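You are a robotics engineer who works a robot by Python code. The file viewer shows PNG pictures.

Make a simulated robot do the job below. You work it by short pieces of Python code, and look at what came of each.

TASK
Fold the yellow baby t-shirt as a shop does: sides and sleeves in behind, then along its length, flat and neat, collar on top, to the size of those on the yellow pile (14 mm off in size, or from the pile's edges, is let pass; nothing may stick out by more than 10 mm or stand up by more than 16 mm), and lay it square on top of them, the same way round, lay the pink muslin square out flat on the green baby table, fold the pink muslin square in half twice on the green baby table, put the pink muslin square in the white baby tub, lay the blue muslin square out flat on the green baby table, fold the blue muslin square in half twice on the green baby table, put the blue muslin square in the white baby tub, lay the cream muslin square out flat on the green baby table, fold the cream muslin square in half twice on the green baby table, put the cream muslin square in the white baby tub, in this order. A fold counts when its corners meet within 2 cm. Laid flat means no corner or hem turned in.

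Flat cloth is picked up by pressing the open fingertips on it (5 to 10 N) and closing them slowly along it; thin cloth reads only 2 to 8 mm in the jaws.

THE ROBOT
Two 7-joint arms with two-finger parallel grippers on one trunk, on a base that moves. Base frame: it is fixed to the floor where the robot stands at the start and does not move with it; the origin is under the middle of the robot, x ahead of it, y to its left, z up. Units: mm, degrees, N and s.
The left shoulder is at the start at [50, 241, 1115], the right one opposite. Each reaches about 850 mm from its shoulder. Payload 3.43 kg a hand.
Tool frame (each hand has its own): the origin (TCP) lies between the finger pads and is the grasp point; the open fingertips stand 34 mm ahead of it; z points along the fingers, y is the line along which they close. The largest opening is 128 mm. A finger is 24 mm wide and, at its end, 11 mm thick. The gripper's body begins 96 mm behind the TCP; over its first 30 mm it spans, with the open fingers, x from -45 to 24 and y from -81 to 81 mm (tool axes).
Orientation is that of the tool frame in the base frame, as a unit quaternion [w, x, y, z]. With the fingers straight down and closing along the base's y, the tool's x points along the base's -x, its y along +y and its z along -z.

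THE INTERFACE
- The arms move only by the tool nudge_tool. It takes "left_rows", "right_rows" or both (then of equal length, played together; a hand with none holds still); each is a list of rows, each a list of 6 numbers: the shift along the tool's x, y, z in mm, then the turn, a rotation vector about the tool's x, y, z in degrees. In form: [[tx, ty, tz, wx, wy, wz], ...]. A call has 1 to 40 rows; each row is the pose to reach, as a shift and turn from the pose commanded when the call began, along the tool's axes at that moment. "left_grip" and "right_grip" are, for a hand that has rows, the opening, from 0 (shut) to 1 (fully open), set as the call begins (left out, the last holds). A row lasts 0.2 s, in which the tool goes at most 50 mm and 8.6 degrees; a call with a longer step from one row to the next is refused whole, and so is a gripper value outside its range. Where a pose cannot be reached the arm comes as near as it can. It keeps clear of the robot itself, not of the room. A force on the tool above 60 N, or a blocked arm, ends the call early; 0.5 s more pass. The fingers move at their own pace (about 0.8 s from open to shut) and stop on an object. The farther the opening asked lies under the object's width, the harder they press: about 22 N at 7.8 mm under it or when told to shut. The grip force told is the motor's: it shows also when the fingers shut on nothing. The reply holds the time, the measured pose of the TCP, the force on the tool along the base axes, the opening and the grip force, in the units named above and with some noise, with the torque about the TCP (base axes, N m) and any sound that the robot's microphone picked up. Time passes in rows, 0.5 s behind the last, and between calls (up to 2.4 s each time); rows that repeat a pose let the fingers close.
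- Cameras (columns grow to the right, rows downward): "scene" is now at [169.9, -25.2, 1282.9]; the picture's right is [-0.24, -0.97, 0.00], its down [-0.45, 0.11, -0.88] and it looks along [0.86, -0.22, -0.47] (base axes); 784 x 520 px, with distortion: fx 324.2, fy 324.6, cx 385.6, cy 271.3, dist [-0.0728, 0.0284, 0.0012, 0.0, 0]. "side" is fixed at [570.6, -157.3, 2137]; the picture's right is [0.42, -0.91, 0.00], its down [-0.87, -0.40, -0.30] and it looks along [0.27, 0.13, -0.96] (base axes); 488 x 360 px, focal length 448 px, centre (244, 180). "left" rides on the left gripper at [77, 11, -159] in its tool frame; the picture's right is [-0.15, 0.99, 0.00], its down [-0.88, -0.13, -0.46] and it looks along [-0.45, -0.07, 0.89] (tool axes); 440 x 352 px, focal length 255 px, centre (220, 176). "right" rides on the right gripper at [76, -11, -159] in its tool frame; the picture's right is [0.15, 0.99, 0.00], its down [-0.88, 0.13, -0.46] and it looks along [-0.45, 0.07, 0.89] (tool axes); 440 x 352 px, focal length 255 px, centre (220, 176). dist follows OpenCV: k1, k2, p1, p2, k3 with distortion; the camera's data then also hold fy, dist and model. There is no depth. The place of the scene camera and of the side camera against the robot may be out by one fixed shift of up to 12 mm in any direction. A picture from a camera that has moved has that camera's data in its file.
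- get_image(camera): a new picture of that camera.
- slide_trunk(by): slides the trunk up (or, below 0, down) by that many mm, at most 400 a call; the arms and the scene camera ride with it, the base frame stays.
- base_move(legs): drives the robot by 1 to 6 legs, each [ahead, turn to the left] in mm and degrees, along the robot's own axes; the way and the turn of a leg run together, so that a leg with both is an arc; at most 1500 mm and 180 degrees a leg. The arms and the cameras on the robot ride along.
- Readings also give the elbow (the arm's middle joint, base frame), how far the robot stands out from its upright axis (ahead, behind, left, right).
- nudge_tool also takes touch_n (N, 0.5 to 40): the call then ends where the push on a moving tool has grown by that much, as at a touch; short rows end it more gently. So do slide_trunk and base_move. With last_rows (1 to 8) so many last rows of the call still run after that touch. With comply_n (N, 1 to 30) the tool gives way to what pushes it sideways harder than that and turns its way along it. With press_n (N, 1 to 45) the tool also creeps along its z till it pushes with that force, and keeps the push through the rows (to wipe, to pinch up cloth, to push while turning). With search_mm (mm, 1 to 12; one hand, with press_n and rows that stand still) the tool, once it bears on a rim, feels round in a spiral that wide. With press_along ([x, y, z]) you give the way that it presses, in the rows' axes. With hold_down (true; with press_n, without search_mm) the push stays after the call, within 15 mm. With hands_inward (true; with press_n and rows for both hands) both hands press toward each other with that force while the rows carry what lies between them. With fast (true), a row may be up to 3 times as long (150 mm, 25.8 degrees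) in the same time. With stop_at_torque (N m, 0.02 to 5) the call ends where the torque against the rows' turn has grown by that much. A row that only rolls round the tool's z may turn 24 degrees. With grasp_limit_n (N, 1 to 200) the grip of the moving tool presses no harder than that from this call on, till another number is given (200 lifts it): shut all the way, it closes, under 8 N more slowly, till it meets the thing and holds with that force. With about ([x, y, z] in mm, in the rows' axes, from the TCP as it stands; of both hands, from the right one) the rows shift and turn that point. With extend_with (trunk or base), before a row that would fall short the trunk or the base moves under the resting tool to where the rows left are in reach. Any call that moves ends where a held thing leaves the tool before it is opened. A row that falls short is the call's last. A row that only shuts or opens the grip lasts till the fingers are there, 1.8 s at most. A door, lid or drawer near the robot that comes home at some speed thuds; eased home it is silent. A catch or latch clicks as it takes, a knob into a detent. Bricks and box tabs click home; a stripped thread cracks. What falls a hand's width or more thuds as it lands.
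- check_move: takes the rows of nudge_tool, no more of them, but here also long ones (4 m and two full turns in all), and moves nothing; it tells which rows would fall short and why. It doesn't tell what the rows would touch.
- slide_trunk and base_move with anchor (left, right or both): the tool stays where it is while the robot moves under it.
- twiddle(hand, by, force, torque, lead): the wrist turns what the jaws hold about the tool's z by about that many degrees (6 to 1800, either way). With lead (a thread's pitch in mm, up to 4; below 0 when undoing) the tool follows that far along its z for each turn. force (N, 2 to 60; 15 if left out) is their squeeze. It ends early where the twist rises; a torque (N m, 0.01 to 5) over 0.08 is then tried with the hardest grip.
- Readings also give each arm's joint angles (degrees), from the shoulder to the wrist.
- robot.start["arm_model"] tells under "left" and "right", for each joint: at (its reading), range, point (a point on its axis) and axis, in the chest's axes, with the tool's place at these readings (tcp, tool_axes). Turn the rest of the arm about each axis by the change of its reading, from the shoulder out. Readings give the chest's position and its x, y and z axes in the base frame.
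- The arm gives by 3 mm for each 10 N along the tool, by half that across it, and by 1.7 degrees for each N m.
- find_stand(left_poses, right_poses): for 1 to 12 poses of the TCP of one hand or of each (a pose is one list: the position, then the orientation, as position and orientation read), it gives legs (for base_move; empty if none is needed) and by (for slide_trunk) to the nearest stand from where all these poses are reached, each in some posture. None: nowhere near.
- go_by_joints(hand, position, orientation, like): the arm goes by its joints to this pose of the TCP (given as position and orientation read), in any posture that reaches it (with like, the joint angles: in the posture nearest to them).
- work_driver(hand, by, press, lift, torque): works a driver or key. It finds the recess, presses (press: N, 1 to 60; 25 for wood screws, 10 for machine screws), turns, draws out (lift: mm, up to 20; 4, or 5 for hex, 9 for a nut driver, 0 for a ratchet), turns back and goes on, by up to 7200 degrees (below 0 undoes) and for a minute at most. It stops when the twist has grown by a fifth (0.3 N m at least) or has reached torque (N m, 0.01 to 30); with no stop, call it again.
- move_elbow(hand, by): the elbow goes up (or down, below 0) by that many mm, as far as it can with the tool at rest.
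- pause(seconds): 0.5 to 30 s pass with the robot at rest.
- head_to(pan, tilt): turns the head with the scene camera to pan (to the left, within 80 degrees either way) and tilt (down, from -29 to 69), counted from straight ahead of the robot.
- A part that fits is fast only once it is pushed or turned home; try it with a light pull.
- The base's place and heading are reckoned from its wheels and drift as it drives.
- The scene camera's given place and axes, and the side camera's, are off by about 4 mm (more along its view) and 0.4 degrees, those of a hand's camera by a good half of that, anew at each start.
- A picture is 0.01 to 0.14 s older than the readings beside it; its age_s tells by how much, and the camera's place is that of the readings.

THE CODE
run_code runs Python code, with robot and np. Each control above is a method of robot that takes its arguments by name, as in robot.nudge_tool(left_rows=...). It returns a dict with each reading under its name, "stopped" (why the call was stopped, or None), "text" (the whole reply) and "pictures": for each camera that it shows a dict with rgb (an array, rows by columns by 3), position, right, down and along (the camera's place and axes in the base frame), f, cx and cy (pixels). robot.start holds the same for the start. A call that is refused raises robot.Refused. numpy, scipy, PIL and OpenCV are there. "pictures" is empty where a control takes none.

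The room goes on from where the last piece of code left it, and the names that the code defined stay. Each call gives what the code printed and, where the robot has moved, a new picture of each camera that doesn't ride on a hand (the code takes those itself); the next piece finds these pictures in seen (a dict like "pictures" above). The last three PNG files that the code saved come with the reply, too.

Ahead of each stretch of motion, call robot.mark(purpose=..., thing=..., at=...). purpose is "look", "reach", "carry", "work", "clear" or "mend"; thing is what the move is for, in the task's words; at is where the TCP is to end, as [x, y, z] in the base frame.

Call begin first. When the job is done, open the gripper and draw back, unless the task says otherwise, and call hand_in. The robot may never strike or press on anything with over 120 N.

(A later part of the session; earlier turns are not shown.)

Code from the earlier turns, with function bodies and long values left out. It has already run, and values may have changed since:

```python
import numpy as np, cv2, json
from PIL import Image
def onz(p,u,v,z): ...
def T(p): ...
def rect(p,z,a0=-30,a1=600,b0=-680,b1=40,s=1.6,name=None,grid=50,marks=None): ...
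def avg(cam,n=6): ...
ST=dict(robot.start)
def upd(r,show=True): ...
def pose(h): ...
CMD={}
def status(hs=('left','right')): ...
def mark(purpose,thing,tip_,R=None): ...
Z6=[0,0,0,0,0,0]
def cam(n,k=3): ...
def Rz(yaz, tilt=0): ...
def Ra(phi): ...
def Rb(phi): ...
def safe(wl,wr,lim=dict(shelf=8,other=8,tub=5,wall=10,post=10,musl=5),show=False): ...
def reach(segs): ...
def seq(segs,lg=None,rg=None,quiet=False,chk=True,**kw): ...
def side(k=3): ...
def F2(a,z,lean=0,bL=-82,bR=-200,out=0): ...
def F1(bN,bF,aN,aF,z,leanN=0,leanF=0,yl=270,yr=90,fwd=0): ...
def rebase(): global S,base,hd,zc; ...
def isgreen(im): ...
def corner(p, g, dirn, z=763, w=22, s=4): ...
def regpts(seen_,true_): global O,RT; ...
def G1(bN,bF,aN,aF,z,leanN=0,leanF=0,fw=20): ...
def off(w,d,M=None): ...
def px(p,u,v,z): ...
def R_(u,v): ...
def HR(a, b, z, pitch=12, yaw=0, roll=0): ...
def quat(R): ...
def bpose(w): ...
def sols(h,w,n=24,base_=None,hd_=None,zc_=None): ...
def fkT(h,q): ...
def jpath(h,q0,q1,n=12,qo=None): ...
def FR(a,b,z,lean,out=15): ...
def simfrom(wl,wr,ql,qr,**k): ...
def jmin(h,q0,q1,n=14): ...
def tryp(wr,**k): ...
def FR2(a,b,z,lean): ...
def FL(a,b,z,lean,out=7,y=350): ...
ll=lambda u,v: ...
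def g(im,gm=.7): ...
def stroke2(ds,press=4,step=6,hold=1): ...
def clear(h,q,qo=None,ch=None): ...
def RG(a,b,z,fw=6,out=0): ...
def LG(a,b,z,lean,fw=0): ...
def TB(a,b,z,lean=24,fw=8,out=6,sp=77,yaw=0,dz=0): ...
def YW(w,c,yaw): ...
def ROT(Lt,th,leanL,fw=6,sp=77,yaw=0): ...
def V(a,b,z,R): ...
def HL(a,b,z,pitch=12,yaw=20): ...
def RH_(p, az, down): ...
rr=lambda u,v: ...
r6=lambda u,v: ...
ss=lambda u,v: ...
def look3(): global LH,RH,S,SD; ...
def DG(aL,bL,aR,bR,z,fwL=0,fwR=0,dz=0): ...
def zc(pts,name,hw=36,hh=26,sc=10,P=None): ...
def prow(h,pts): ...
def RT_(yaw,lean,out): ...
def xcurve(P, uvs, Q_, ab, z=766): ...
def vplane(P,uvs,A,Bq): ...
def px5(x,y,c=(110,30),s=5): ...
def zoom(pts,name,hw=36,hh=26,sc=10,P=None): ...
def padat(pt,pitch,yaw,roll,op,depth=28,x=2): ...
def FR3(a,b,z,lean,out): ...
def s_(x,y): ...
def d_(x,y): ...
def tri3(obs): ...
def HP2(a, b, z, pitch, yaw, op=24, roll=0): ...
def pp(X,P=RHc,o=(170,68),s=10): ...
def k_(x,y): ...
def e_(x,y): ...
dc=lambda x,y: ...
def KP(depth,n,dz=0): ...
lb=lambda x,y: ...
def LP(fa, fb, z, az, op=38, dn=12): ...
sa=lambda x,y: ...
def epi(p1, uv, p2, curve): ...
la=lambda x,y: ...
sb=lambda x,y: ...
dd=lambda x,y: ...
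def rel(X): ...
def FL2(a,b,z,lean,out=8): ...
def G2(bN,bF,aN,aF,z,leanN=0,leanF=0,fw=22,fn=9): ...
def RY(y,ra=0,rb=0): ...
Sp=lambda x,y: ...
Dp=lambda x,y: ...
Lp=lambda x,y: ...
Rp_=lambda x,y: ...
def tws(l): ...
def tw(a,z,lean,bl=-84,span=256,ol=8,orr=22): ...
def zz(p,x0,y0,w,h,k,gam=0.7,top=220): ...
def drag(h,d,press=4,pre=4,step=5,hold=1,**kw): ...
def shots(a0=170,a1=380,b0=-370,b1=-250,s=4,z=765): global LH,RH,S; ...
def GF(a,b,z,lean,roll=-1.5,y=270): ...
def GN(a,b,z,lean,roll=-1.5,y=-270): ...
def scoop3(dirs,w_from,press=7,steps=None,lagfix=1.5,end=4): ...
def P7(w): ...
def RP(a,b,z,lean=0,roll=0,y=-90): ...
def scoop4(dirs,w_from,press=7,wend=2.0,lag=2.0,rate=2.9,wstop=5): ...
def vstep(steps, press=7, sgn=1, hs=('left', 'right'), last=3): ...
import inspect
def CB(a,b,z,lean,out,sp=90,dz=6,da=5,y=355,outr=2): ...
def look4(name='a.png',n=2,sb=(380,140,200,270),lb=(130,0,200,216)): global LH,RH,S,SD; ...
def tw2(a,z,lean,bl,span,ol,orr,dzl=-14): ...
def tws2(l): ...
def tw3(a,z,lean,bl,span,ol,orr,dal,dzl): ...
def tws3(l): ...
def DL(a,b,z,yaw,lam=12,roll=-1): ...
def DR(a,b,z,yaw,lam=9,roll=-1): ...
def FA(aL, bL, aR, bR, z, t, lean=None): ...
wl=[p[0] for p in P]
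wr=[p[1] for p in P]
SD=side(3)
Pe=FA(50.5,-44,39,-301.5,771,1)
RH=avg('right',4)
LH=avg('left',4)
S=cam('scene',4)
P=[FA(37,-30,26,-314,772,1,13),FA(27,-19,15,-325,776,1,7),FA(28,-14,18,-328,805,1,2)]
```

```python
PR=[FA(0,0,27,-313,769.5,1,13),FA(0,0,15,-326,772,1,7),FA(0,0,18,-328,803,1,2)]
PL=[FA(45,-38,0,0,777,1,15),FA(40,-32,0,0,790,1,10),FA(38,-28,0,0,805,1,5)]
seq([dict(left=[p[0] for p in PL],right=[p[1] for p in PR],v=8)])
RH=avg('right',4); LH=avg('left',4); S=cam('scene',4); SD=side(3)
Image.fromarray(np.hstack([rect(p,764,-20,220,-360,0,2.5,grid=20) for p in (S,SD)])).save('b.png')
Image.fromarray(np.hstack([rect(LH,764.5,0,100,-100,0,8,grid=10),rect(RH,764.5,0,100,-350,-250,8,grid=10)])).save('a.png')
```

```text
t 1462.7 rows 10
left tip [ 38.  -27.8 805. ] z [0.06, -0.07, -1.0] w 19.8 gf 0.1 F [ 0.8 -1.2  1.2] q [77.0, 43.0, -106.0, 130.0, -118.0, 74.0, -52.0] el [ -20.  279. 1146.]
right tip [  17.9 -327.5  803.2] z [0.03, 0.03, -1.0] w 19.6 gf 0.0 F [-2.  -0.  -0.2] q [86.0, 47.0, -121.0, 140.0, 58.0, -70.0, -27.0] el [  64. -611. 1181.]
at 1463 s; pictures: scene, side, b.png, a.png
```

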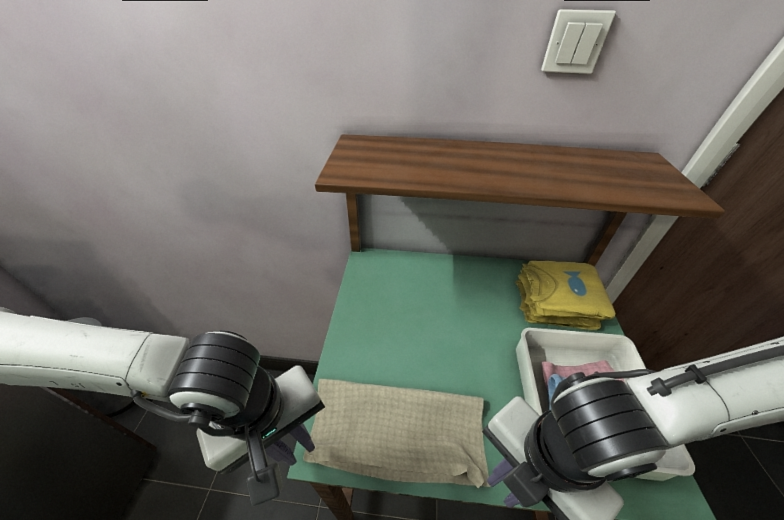

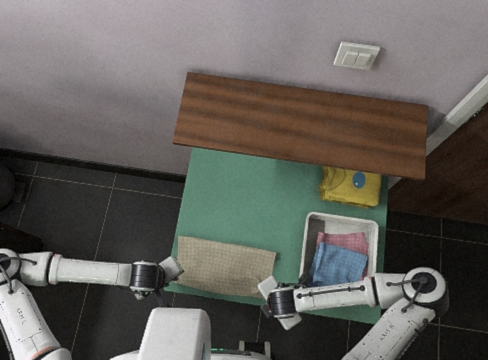

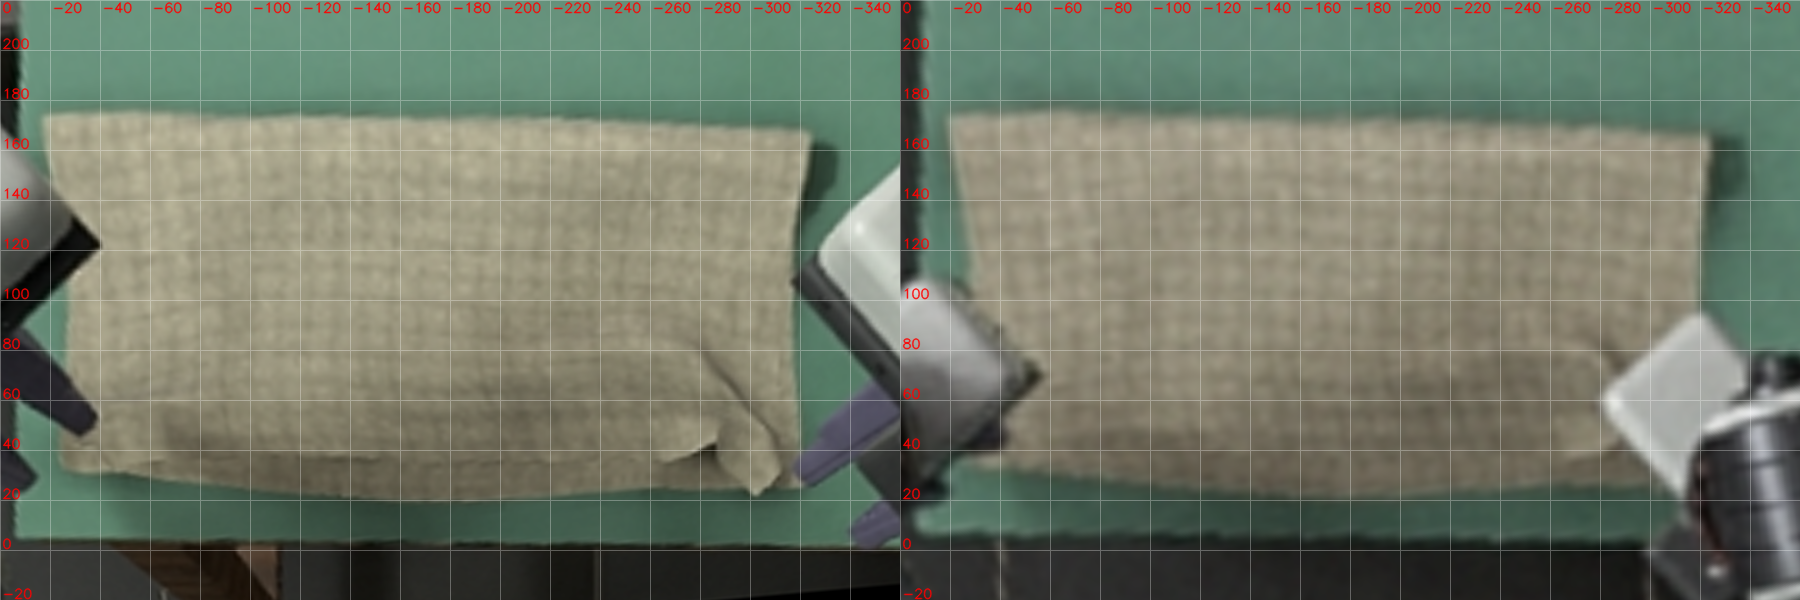

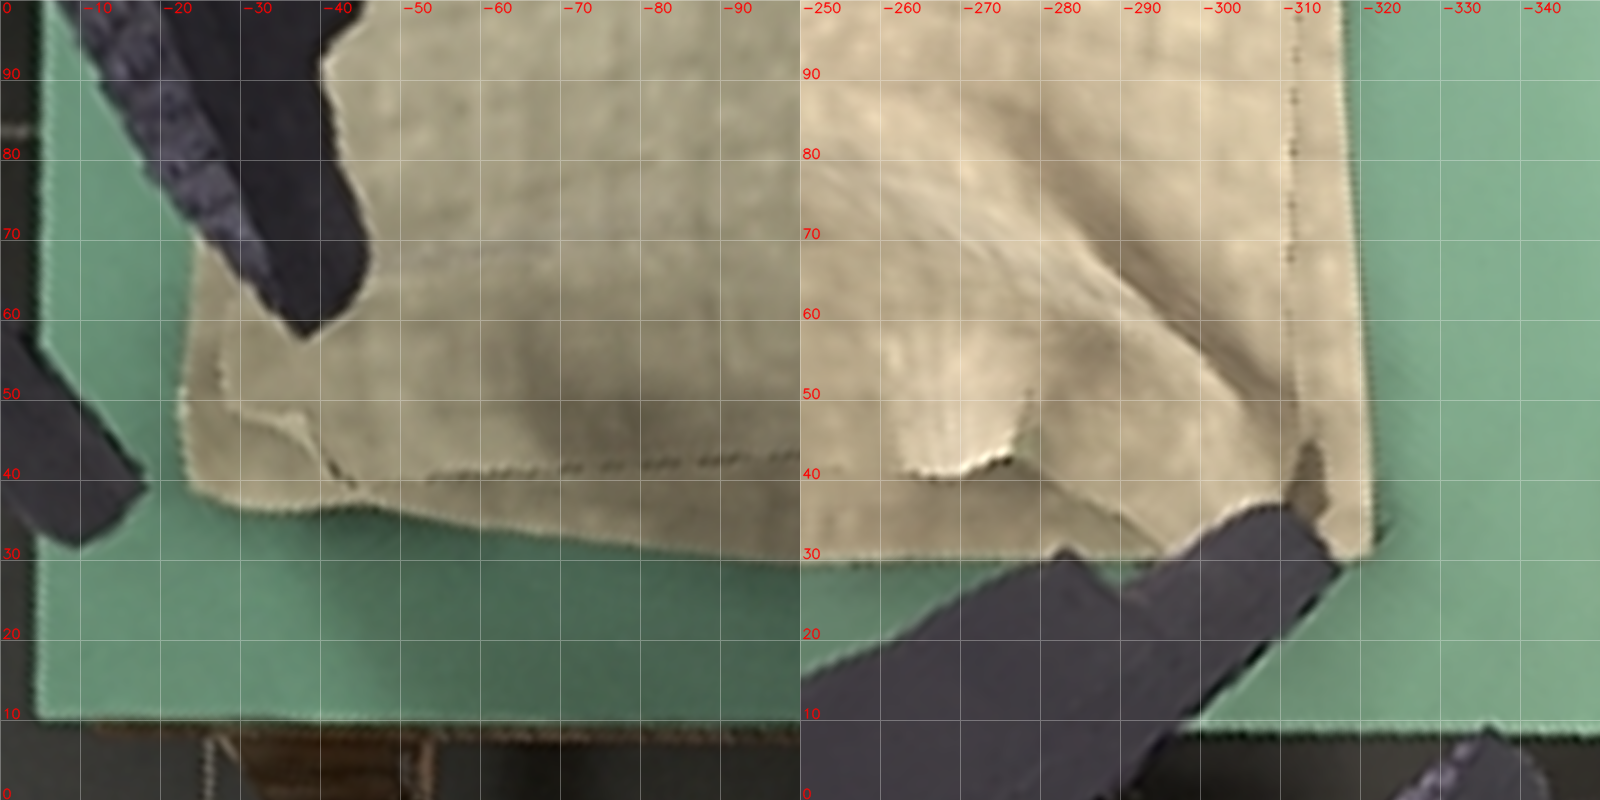

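```python
RH=avg('right',8); LH=avg('left',8); S=cam('scene',8)
Image.fromarray(np.hstack([zz(LH,170,80,100,80,9,1.3,200),zz(RH,120,80,120,103,7,1.5,255)[:720]])).save('a.png')
Image.fromarray(np.hstack([zz(S,295,435,55,40,16,1.3,220),zz(S,445,452,55,40,16,1.3,220)])).save('b.png')
```

```text
at 1463 s; pictures: a.png, b.png
```

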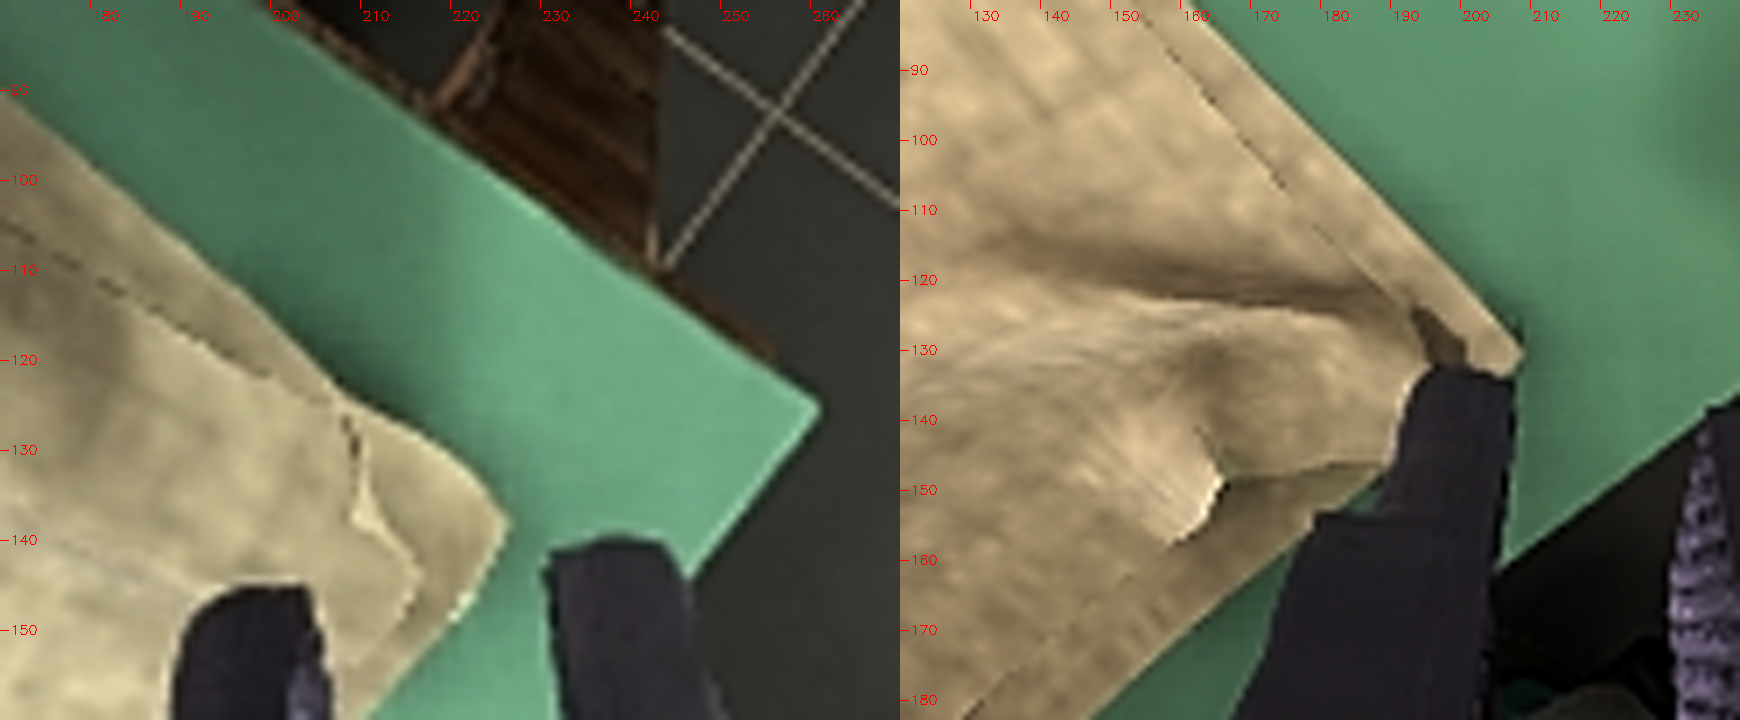

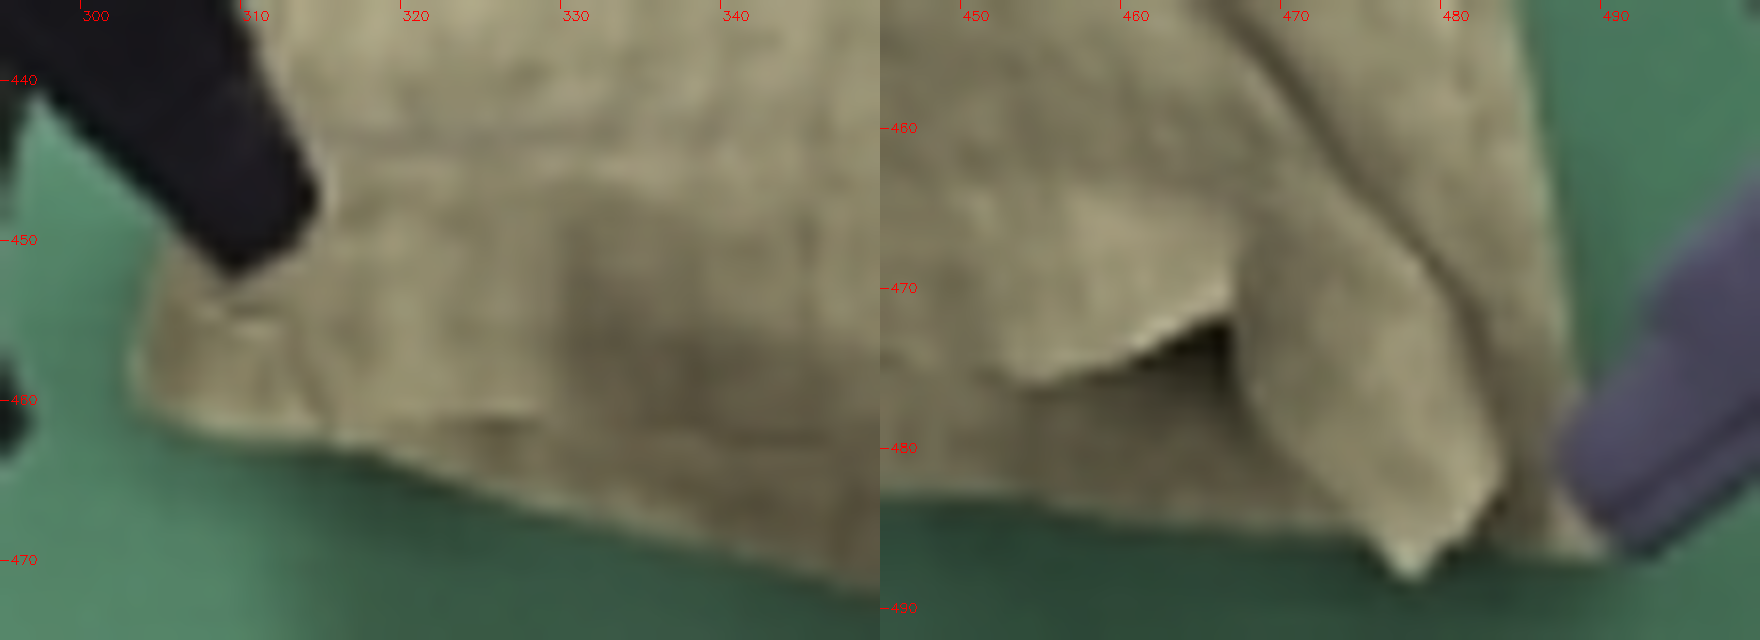

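```python
print('left tip',tri3([(S,(311,455)),(LH,(210,137))]),'right tip',T(onz(S,478,488,765)).round(),T(onz(S,478,488,775)).round())
def drag2(ds,press=5,pre=0,n=4,hold=1):
    a={}
    for h,d in ds.items():
        p,R=pose(h); s=R.T@np.r_[d,0.]
        a[h+'_rows']=[Z6]*pre+[[float(x) for x in s*t]+[0,0,0] for t in list(np.arange(1,n+1)/n)+[1]*hold]; CMD[h]=None
    upd(robot.nudge_tool(**a,press_n=press)); print('t',ST['t']); status(ds.keys())
mark('mend','cream muslin square',(27,-325,766),FA(0,0,0,0,0,1,-3)[1][1])
PL=[FA(47,-39,0,0,785,1,0),FA(49,-41,0,0,769,1,-3),FA(41,-32.5,0,0,767.5,1,-3),FA(32,-23,0,0,766.5,1,-3)]
PR=[FA(0,0,21,-314,792,1,-1),FA(0,0,22,-308,781,1,-3),FA(0,0,20.5,-309,772,1,-3),FA(0,0,19,-310,766.5,1,-3)]
seq([dict(left=[p[0] for p in PL],right=[p[1] for p in PR],v=8)])
upd(robot.nudge_tool(left_rows=[Z6]*4,right_rows=[Z6]*4,press_n=5)); CMD['left']=CMD['right']=None; status()
drag2({'left':(-3,2),'right':(7,-15)},press=5)
RH=avg('right',4); LH=avg('left',4); S=cam('scene',4)
Image.fromarray(np.hstack([rect(LH,764.5,0,100,-100,0,8,grid=10),rect(RH,764.5,0,100,-350,-250,8,grid=10)])).save('a.png')
```

```text
left tip (array([ 36.3, -40.7, 790.8]), [1.4, 1.4]) right tip [  22. -302.  765.] [  20. -300.  775.]
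t 1465.4 rows 11
left tip [ 31.4 -22.6 766.7] z [-0.03, 0.04, -1.0] w 19.8 gf 0.0 F [ 0.2 -1.   1.8] q [74.0, 36.0, -110.0, 122.0, -115.0, 76.0, -53.0] el [   0.  251. 1131.]
right tip [  18.7 -309.7  766.8] z [-0.04, -0.03, -1.0] w 19.6 gf 0.1 F [-1.3 -0.2  0.3] q [81.0, 38.0, -121.0, 130.0, 62.0, -69.0, -27.0] el [  88. -569. 1158.]
left tip [ 31.2 -22.4 764.6] z [-0.03, 0.04, -1.0] w 19.8 gf 0.1 F [ 0.8 -0.5  3.1] q [74.0, 36.0, -110.0, 121.0, -116.0, 75.0, -53.0] el [   0.  250. 1130.]
right tip [  18.8 -309.5  762.6] z [-0.03, -0.03, -1.0] w 19.4 gf 0.1 F [-1.4  0.2  7.1] q [80.0, 38.0, -121.0, 129.0, 61.0, -69.0, -27.0] el [  88. -569. 1155.]
t 1467.7
left tip [ 28.3 -20.5 763.1] z [-0.03, 0.04, -1.0] w 19.8 gf 0.1 F [ 1.2 -1.8  3. ] q [74.0, 36.0, -110.0, 122.0, -116.0, 75.0, -52.0] el [  -1.  252. 1129.]
right tip [  25.5 -323.4  762.6] z [-0.03, -0.03, -1.0] w 19.8 gf 0.1 F [-1.3  2.8  4.7] q [81.0, 41.0, -122.0, 130.0, 61.0, -68.0, -30.0] el [  79. -584. 1160.]
at 1468 s; pictures: scene, side, a.png
```

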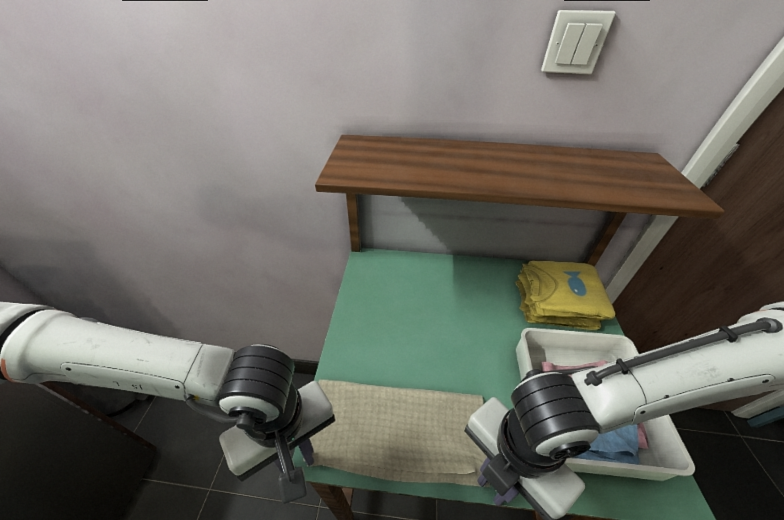

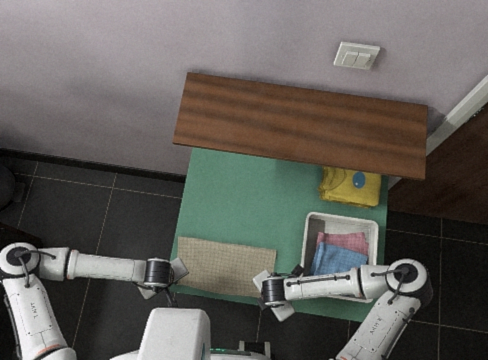

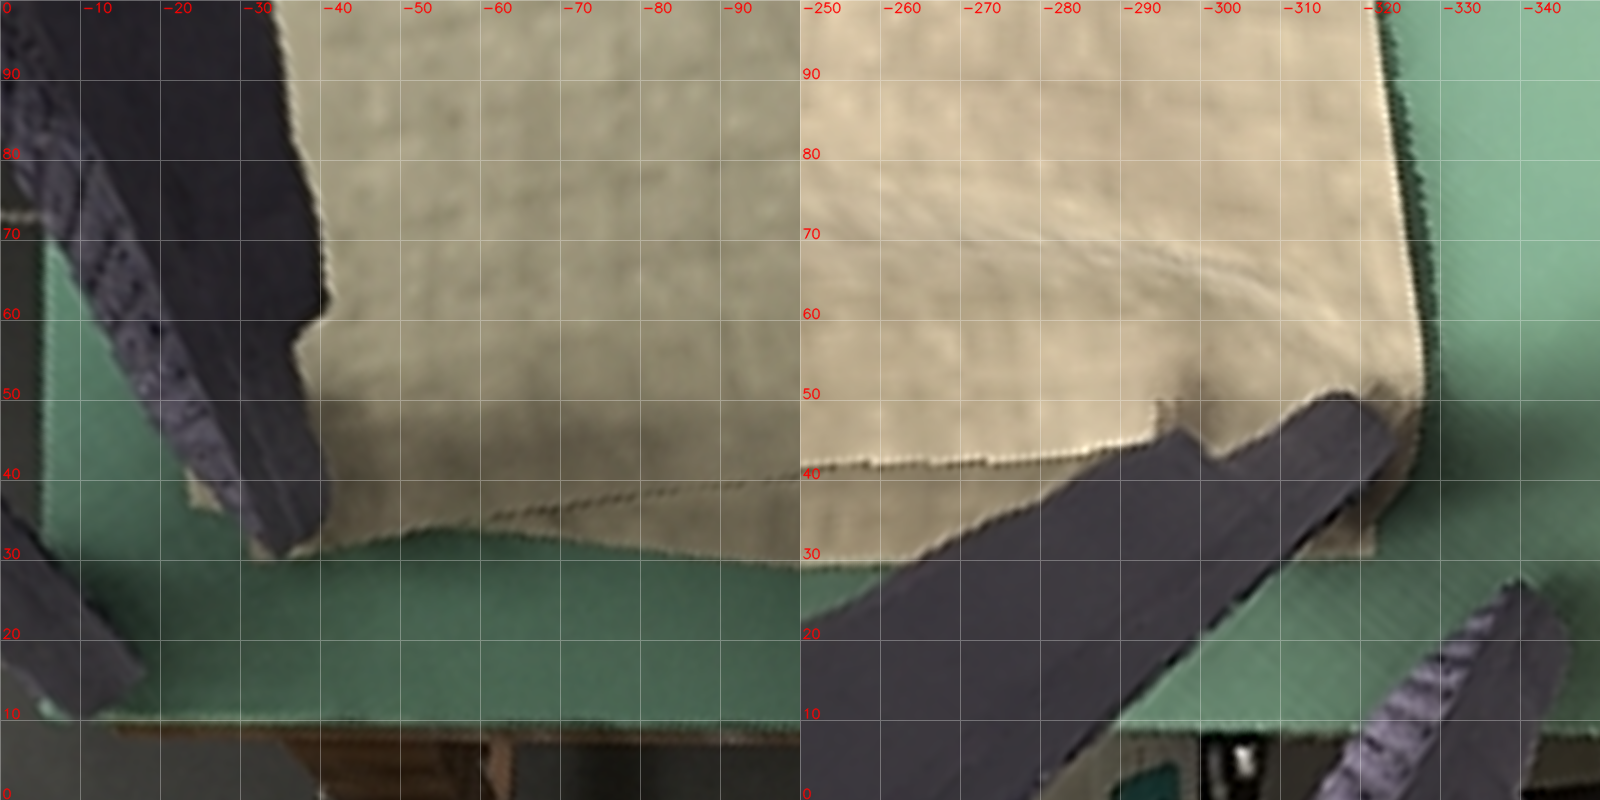

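```python
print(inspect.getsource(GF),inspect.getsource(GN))
mark('clear','cream muslin square',(45,-300,815),FA(0,0,0,0,0,1,0)[1][1])
PL=[FA(28,-20,0,0,778,1,-2),V(30,-24,805,Rb(6)@Rz(118,0))]
PR=[FA(0,0,26,-323,778,1,-2),V(40,-305,815,Rb(-2)@Rz(-128,0))]
seq([dict(left=[PL[0][0],PL[1]],right=[PR[0][1],PR[1]],v=12)],lg=40,rg=40)
RH=avg('right',4); LH=avg('left',4); S=cam('scene',4); SD=side(3)
Image.fromarray(np.hstack([rect(p,764,-20,220,-360,0,2.5,grid=20) for p in (S,SD)])).save('b.png')
Image.fromarray(np.hstack([rect(LH,764.5,0,100,-100,0,8,grid=10),rect(RH,764.5,0,100,-350,-250,8,grid=10)])).save('a.png')
```

```text
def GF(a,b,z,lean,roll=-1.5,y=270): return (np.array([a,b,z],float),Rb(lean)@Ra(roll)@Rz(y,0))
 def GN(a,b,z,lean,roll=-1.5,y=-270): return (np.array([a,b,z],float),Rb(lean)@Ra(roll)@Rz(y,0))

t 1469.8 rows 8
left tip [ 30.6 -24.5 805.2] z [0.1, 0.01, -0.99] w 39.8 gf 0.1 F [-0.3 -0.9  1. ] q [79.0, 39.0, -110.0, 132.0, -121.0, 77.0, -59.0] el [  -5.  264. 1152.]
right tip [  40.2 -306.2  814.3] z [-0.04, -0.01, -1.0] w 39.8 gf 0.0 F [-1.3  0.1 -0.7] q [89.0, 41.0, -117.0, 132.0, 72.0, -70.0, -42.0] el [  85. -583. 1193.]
at 1470 s; pictures: scene, side, b.png, a.png
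```

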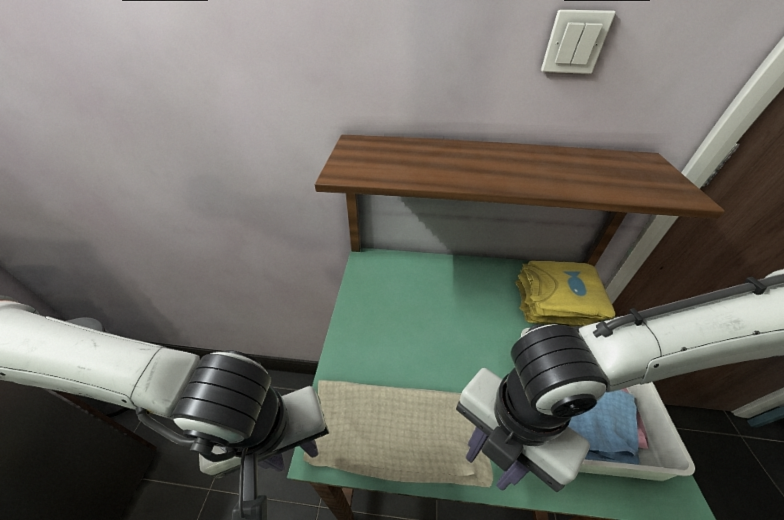

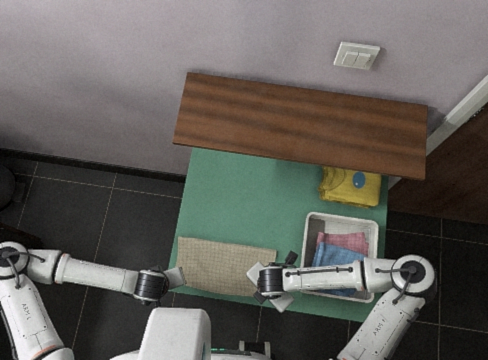

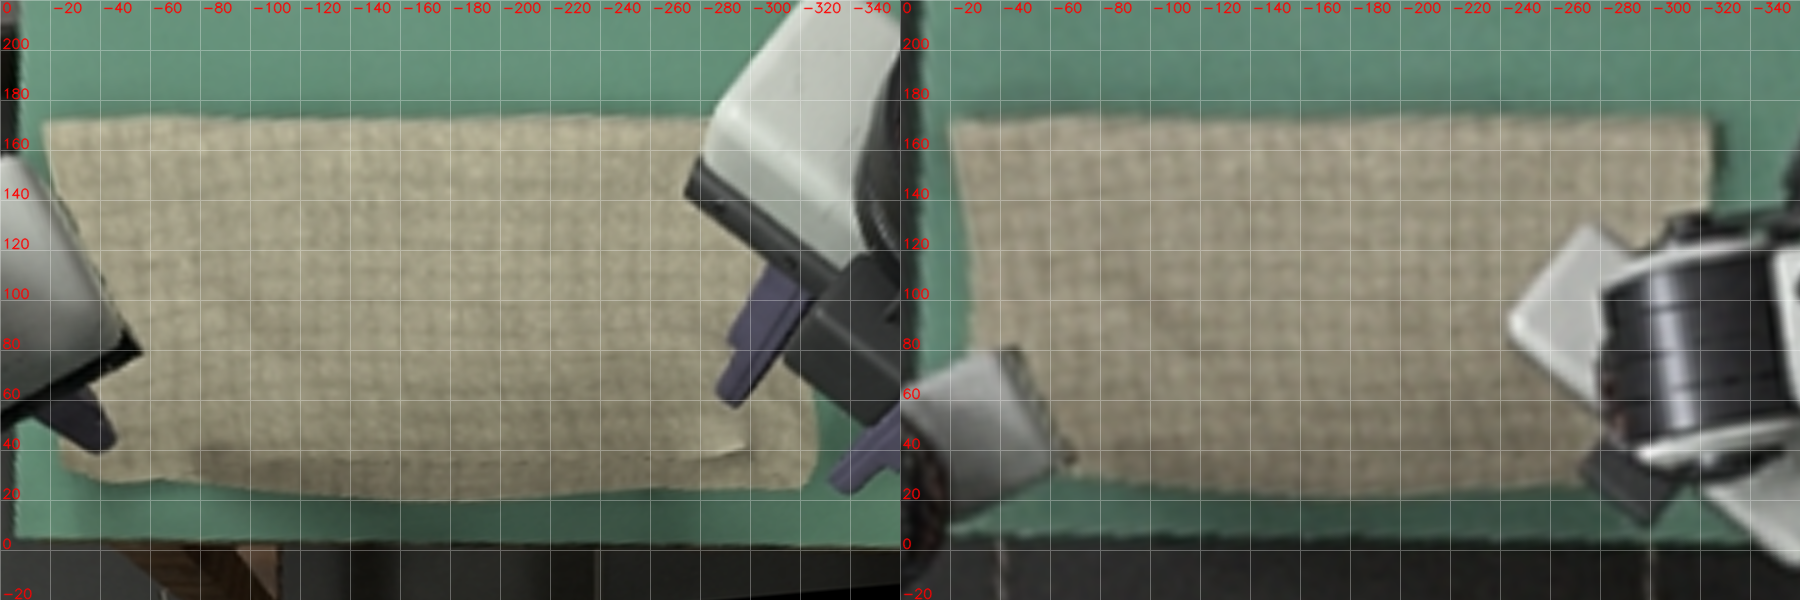

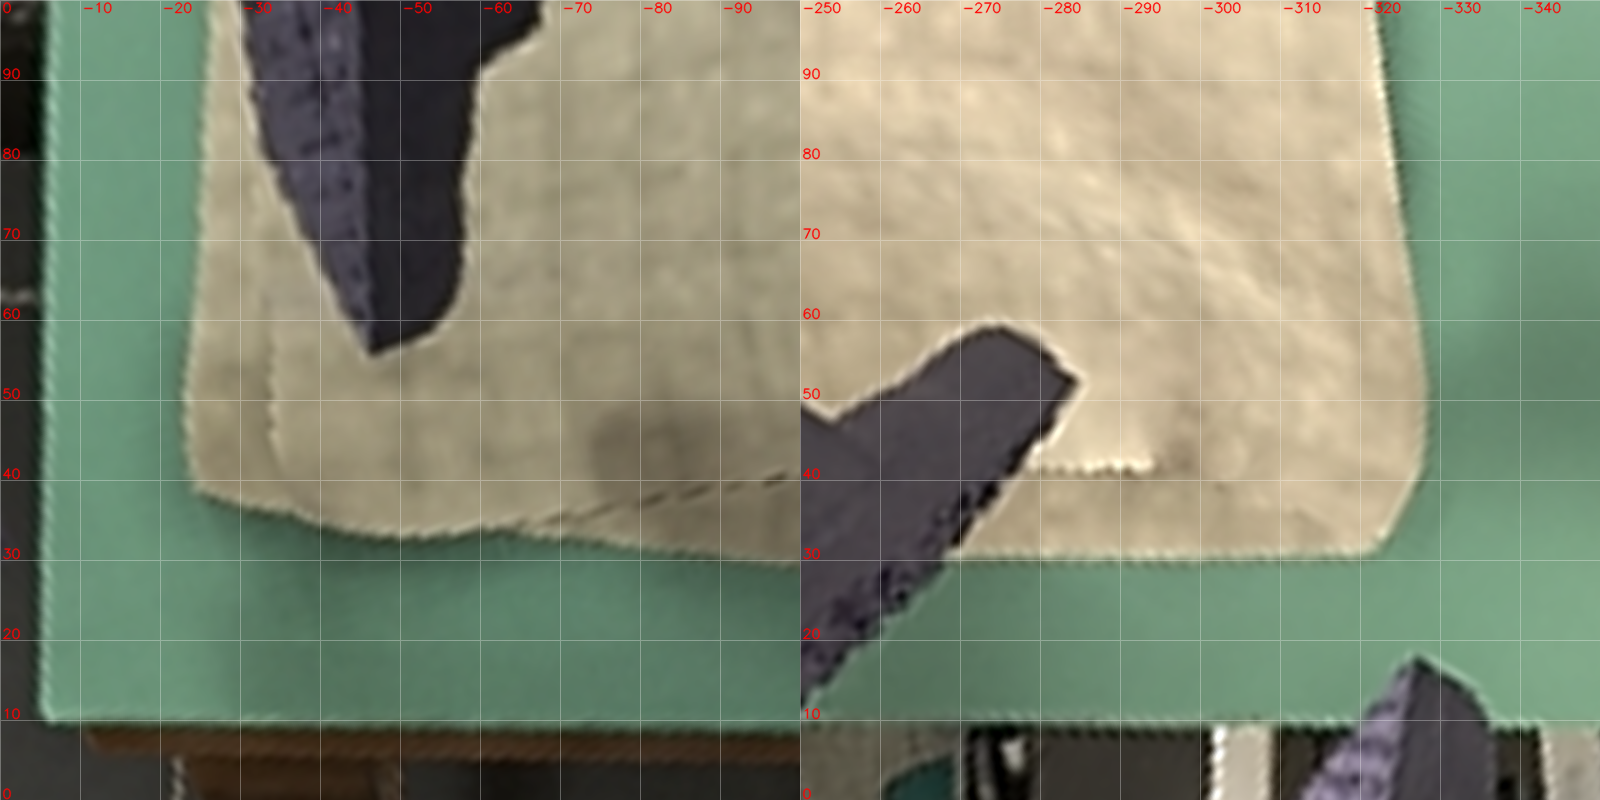

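```python
def F2(bN,bF,aN,aF,z,rN=-1.5,rF=-1.5,lN=12,lF=-12,yN=90,yF=-90):
    return V(aN,bN,z,Rb(lN)@Ra(rN)@Rz(yN,0)),V(aF,bF,z,Rb(lF)@Ra(rF)@Rz(yF,0))
for (rN,rF,lN,lF) in [(8,15,10,-12),(0,15,10,-12),(-8,10,10,-12)]:
    P=[F2(-32,-170,40,125,815,-1,5,9,-8,104,-108),F2(-38,-38,47,148,790,lN=lN,lF=lF),F2(-39,-38,47,148,766,lN=lN,lF=lF),F2(-80,-78,46,148,812,0,2,lN,lF),F2(-170,-168,44,148,845,rN/2,rF/2,lN,lF),F2(-250,-248,42,148,818,rN,rF,lN,lF),F2(-290,-288,41,148,775,rN,rF,lN,lF),F2(-330,-328,41,148,775,rN,rF,lN,lF)]
    wl=[p[0] for p in P]; wr=[p[1] for p in P]
    try: safe(wl,wr,lim=dict(shelf=6,other=8,tub=5),show=(rN==8))
    except Exception as e: print(e)
    print(rN,reach([dict(left=wl,right=wr,v=25)]))
```

```text
0 0.0 e 0.0 0.0 [  75   40 -106  133 -123   80  -60] [  73   45 -101  132   68  -82  -46] [204, 241, 64, 41, 409, 458, 265, 145]
0 1.0 e 0.0 0.0 [  76   40 -106  134 -125   80  -73] [ 76  22 -96  98  84 -77 -79] [91, 144, 178, 50, 294, 308, 256, 71]
1 1.0 e 0.0 0.0 [  71   39 -106  131 -130   78  -87] [  71  -13  -92   51   86  -85 -110] [77, 203, 248, 25, 259, 235, 342, 58]
2 1.0 e 0.0 0.0 [  67   39 -106  128 -134   77  -89] [  68  -14  -92   47   82  -84 -113] [96, 208, 235, 1, 259, 235, 337, 58]
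3 1.0 e 0.0 0.0 [  81   26 -111  129 -123   79  -77] [  75    0  -94   69   90  -82 -105] [63, 174, 249, 47, 259, 235, 319, 59]
4 1.0 e 0.0 0.0 [  91    2 -110  118 -107   80  -67] [  78   22  -93   92   92  -79 -104] [54, 99, 192, 78, 259, 266, 259, 60]
5 1.0 e 0.0 0.0 [  80  -14 -107   97 -108   88  -70] [  68   41  -86  101   89  -74 -115] [61, 103, 103, 48, 260, 331, 177, 62]
6 1.0 e 0.0 0.0 [  68  -20 -106   85 -118   91  -76] [  61   45  -84   99   86  -72 -122] [89, 129, 49, 5, 260, 359, 123, 63]
7 1.0 e 5.7 0.0 [  47  -23  -90   77 -143  103  -90] [  59   51  -82  100   87  -72 -127] [89, 129, 45, 5, 260, 389, 107, 65]
{'shelf': 54.0, 'musl': 99.0, 'tub': 45.0, 'table': 1.0, 'wall': 259.0, 'post': 235.0, 'pile': 107.0, 'other': 51.0}
8 (30, "left hand would fall short: row 27, 28, 29, 30 (row 27: the arm would meet the robot's body; short by 22.0 mm and 0.0 degrees; no clear posture reaches the last pose from here; with extend_with the robot looks for a place from which the rows are in reach)")
{'shelf': 54.0, 'musl': 99.0, 'tub': 42.0, 'table': 1.0, 'wall': 259.0, 'post': 235.0, 'pile': 107.0, 'other': 51.0}
0 (30, "left hand would fall short: row 29, 30 (row 29: the arm would meet the robot's body; short by 17.0 mm and 0.0 degrees; no clear posture reaches the last pose from here; it does with the tool turned by [-7.0, -13.0, -2.0] degrees about the base axes; with extend_with the robot looks for a place from which the rows are in reach)")
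{'shelf': 54.0, 'musl': 98.0, 'tub': 42.0, 'table': 1.0, 'wall': 259.0, 'post': 235.0, 'pile': 116.0, 'other': 51.0}
-8 (30, 'every row is in reach')
at 1470 s; pictures: scene, side
```

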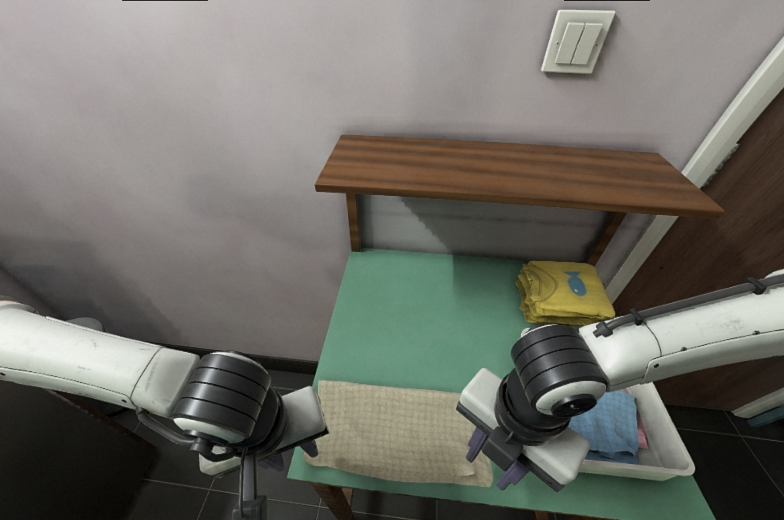

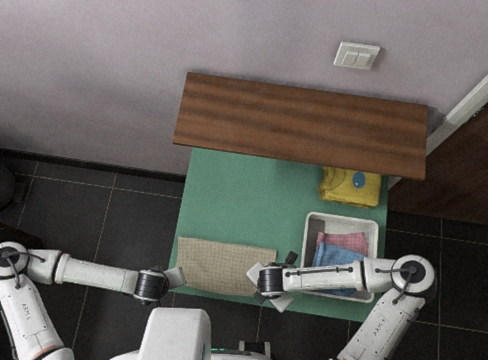

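```python
def F3(bN,bF,aN,aF,z,rN=-1.5,rF=-1.5,lN=10,lF=-13,yN=-90,yF=270,dz=0):
    # returns (left far, right near)
    return V(aF,bF,z+dz,Rb(lF)@Ra(rF)@Rz(yF,0)),V(aN,bN,z,Rb(lN)@Ra(rN)@Rz(yN,0))
for (rN,rF,lN,lF) in [(16,8,8,-14),(16,0,6,-16),(16,8,10,-12)]:
    P=[F3(-260,-20,42,100,815,0,-4,2,-3,-118,168),F3(-170,-28,45,140,815,0,-4,5,-9,-102,222),F3(-60,-36,47,148,800,lN=lN,lF=lF),F3(-39,-38,47,148,790,lN=lN,lF=lF),F3(-39,-38,47,148,766,lN=lN,lF=lF),F3(-80,-78,46,148,812,2,0,lN,lF),F3(-170,-168,44,148,845,rN/2,rF/2,lN,lF),F3(-250,-248,42,148,818,rN,rF,lN,lF),F3(-290,-288,41,148,775,rN,rF,lN,lF),F3(-330,-328,41,148,775,rN,rF,lN,lF)]
    wl=[p[0] for p in P]; wr=[p[1] for p in P]
    try: safe(wl,wr,lim=dict(shelf=6,other=8,tub=5),show=(lN==8))
    except Exception as e: print(e)
    print(rN,reach([dict(left=wl,right=wr,v=25)]))
```

```text
0 0.0 e 0.0 0.0 [  75   40 -106  133 -123   80  -60] [  73   45 -101  132   68  -82  -46] [204, 241, 64, 41, 409, 458, 265, 145]
0 1.0 e 0.0 0.0 [  77   40  -99  113 -101   76  -34] [  76   34 -104  130   65  -82  -46] [178, 241, 109, 51, 374, 349, 298, 89]
1 1.0 e 0.0 0.0 [  80   32 -100   96  -90   77   10] [  80   14 -106  119   68  -81  -53] [87, 212, 192, 49, 291, 267, 333, 62]
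2 1.0 e 0.0 0.0 [  80   25 -102   85  -86   80   54] [  74   -7 -103   96   66  -86  -67] [69, 225, 247, 35, 252, 228, 332, 23]
3 1.0 e 0.0 0.0 [  78   24 -101   84  -87   80   54] [  70  -10 -102   90   63  -87  -69] [76, 227, 235, 25, 252, 228, 331, 27]
4 1.0 e 0.0 0.0 [  75   23 -101   82  -90   79   53] [  65  -10 -101   88   58  -87  -71] [88, 235, 210, 1, 252, 228, 320, 27]
5 1.0 e 0.0 0.0 [  82   18 -103   83  -84   81   58] [  77   -1 -104  105   65  -83  -64] [61, 181, 254, 47, 253, 228, 328, 27]
6 1.0 e 0.0 0.0 [  86    0 -103   72  -79   85   64] [  81   21 -104  129   62  -78  -62] [47, 98, 195, 79, 252, 253, 263, 28]
7 1.0 e 0.0 0.0 [ 77 -20 -99  46 -87  92  60] [ 55  50 -89 140  46 -75 -84] [56, 98, 108, 49, 252, 307, 191, 28]
8 0.33 e 1.6 0.0 [  70  -23  -90   41 -100   95   58] [ 49  53 -86 139  44 -74 -88] [66, 107, 90, 35, 253, 316, 174, 27]
8 0.67 e 10.2 0.0 [  69  -23  -90   42 -102   93   59] [ 44  55 -84 138  42 -72 -92] [78, 118, 73, 20, 260, 323, 165, 22]
8 1.0 e 19.0 0.0 [  67  -23  -90   42 -103   90   59] [ 39  58 -81 137  40 -69 -95] [90, 130, 57, 6, 266, 330, 158, 18]
9 0.33 e 26.2 0.0 [  67  -23  -90   43 -104   89   61] [ 37  61 -79 137  41 -67 -97] [91, 132, 57, 6, 270, 336, 158, 17]
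9 0.67 e 33.4 0.0 [  67  -23  -90   44 -104   87   62] [ 35  64 -78 138  42 -65 -99] [93, 134, 56, 6, 275, 343, 158, 17]
9 1.0 e 40.8 0.0 [  66  -23  -90   46 -104   86   63] [  33   67  -76  138   42  -63 -102] [95, 136, 43, 6, 279, 349, 158, 18]
{'shelf': 47.0, 'musl': 93.0, 'tub': 43.0, 'table': 1.0, 'wall': 252.0, 'post': 228.0, 'pile': 158.0, 'other': 17.0}
16 (41, "left hand would fall short: row 35, 36, 37, 38, 39, 40 (row 35: the arm would meet the robot's body; short by 15.0 mm and 1.0 degrees; no clear posture reaches the last pose from here; it does with the tool turned by [-28.0, -8.0, 7.0] degrees about the base axes; with extend_with the robot looks for a place from which the rows are in reach)")
{'shelf': 42.0, 'musl': 92.0, 'tub': 43.0, 'table': 0.0, 'wall': 246.0, 'post': 221.0, 'pile': 152.0, 'other': 18.0}
16 (41, "left hand would fall short: row 36, 37, 38, 39, 40 (row 36: the arm would meet the robot's body; short by 6.0 mm and 0.0 degrees; no clear posture reaches the last pose from here; it does with the tool turned by [-28.0, -8.0, 8.0] degrees about the base axes; with extend_with the robot looks for a place from which the rows are in reach)")
{'shelf': 54.0, 'musl': 97.0, 'tub': 43.0, 'table': 1.0, 'wall': 259.0, 'post': 235.0, 'pile': 159.0, 'other': 18.0}
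16 (41, "left hand would fall short: row 35, 36, 37, 38, 39, 40 (row 35: the arm would meet the robot's body; short by 10.0 mm and 0.0 degrees; no clear posture reaches the last pose from here; it does with the tool turned by [-28.0, -8.0, 6.0] degrees about the base axes; with extend_with the robot looks for a place from which the rows are in reach)")
at 1470 s; pictures: scene, side
```

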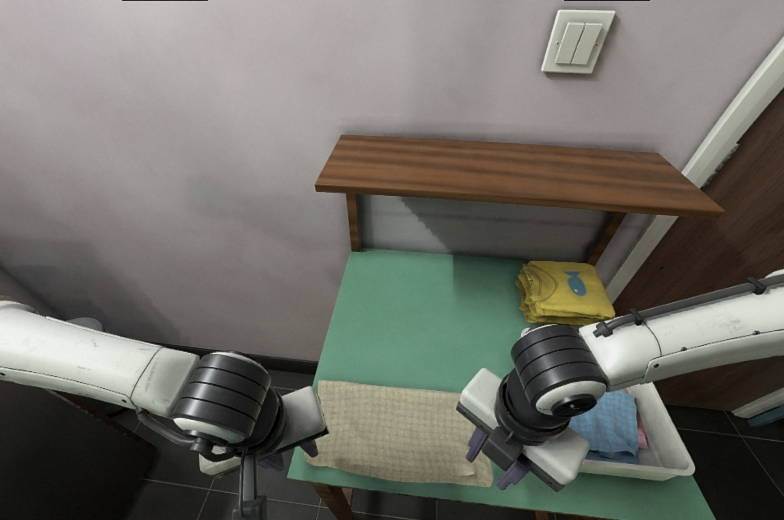

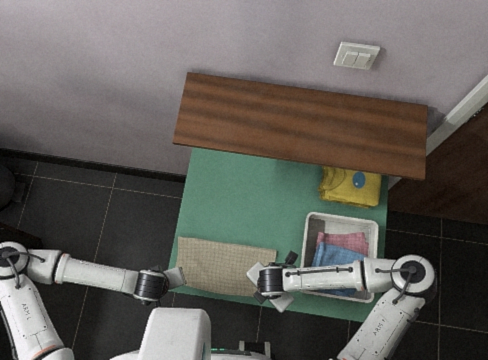

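```python
for (rN,rF,lN,lF) in [(16,-12,8,-13),(18,-14,6,-14)]:
    P=[F3(-260,-20,42,100,815,0,-4,2,-3,-118,168),F3(-170,-28,45,140,815,0,-4,5,-9,-102,222),F3(-60,-36,47,148,800,lN=lN,lF=lF),F3(-39,-38,47,148,790,lN=lN,lF=lF),F3(-39,-38,47,148,766,lN=lN,lF=lF),F3(-80,-78,46,148,812,2,-3,lN,lF),F3(-170,-168,44,148,845,rN/2,rF/2,lN,lF),F3(-250,-248,42,148,818,rN,rF,lN,lF),F3(-290,-288,41,148,775,rN,rF,lN,lF),F3(-335,-333,41,148,775,rN,rF,lN,lF),F3(-335,-333,41,148,815,rN,rF,lN,lF)]
    wl=[p[0] for p in P]; wr=[p[1] for p in P]
    try: safe(wl,wr,lim=dict(shelf=6,other=8,tub=5),show=(lN==8))
    except Exception as e: print(e)
    print(rN,reach([dict(left=wl,right=wr,v=25)]))
```

```text
0 0.0 e 0.0 0.0 [  75   40 -106  133 -123   80  -60] [  73   45 -101  132   68  -82  -46] [204, 241, 64, 41, 409, 458, 265, 145]
0 1.0 e 0.0 0.0 [  77   40  -99  113 -101   76  -34] [  76   34 -104  130   65  -82  -46] [178, 241, 109, 51, 374, 349, 298, 89]
1 1.0 e 0.0 0.0 [  80   32 -100   96  -90   77   10] [  80   14 -106  119   68  -81  -53] [87, 212, 192, 49, 291, 267, 333, 62]
2 1.0 e 0.0 0.0 [  79   25 -101   87  -87   80   55] [  74   -7 -103   96   66  -86  -67] [69, 226, 247, 35, 256, 231, 332, 19]
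3 1.0 e 0.0 0.0 [  78   25 -101   86  -88   79   55] [  70  -10 -102   90   63  -87  -69] [77, 227, 235, 25, 256, 231, 331, 24]
4 1.0 e 0.0 0.0 [  75   24 -101   83  -91   78   54] [  65  -10 -101   88   58  -87  -71] [92, 237, 210, 1, 256, 231, 320, 24]
5 1.0 e 0.0 0.0 [  81   20 -101   85  -85   79   58] [  77   -1 -104  105   65  -83  -64] [62, 191, 254, 46, 256, 232, 328, 21]
6 1.0 e 0.0 0.0 [  83    9 -100   80  -80   79   64] [  81   21 -104  129   62  -78  -62] [51, 122, 195, 78, 256, 243, 285, 26]
7 1.0 e 0.0 0.0 [ 76   0 -95  70 -84  75  64] [ 55  50 -89 140  46 -75 -84] [59, 104, 108, 49, 256, 266, 228, 47]
8 1.0 e 0.0 0.0 [ 69  -9 -94  57 -90  74  60] [ 39  58 -81 137  40 -69 -95] [88, 127, 57, 6, 256, 288, 185, 48]
9 1.0 e 0.0 0.0 [ 68 -19 -93  45 -91  75  57] [  33   68  -75  138   43  -63 -102] [88, 127, 38, 6, 256, 316, 154, 48]
10 1.0 e 0.0 0.0 [ 73 -17 -93  51 -86  77  61] [  40   71  -75  143   49  -66 -101] [60, 101, 38, 46, 256, 316, 183, 48]
{'shelf': 51.0, 'musl': 101.0, 'tub': 38.0, 'table': 1.0, 'wall': 256.0, 'post': 231.0, 'pile': 154.0, 'other': 16.0}
16 (42, "left hand would fall short: row 37, 38, 39, 40 (row 37: the arm would meet the robot's body; short by 5.0 mm and 0.0 degrees; the last pose is in reach with the trunk moved by -50.0 mm; with extend_with the robot looks for a place from which the rows are in reach)")
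{'shelf': 47.0, 'musl': 101.0, 'tub': 38.0, 'table': 1.0, 'wall': 252.0, 'post': 228.0, 'pile': 156.0, 'other': 14.0}
18 (42, "left hand would fall short: row 38 (row 38: the arm would meet the robot's body; short by 12.0 mm and 0.0 degrees; another posture of the arm reaches the last pose; with extend_with the robot looks for a place from which the rows are in reach)")
at 1470 s; pictures: scene, side
```

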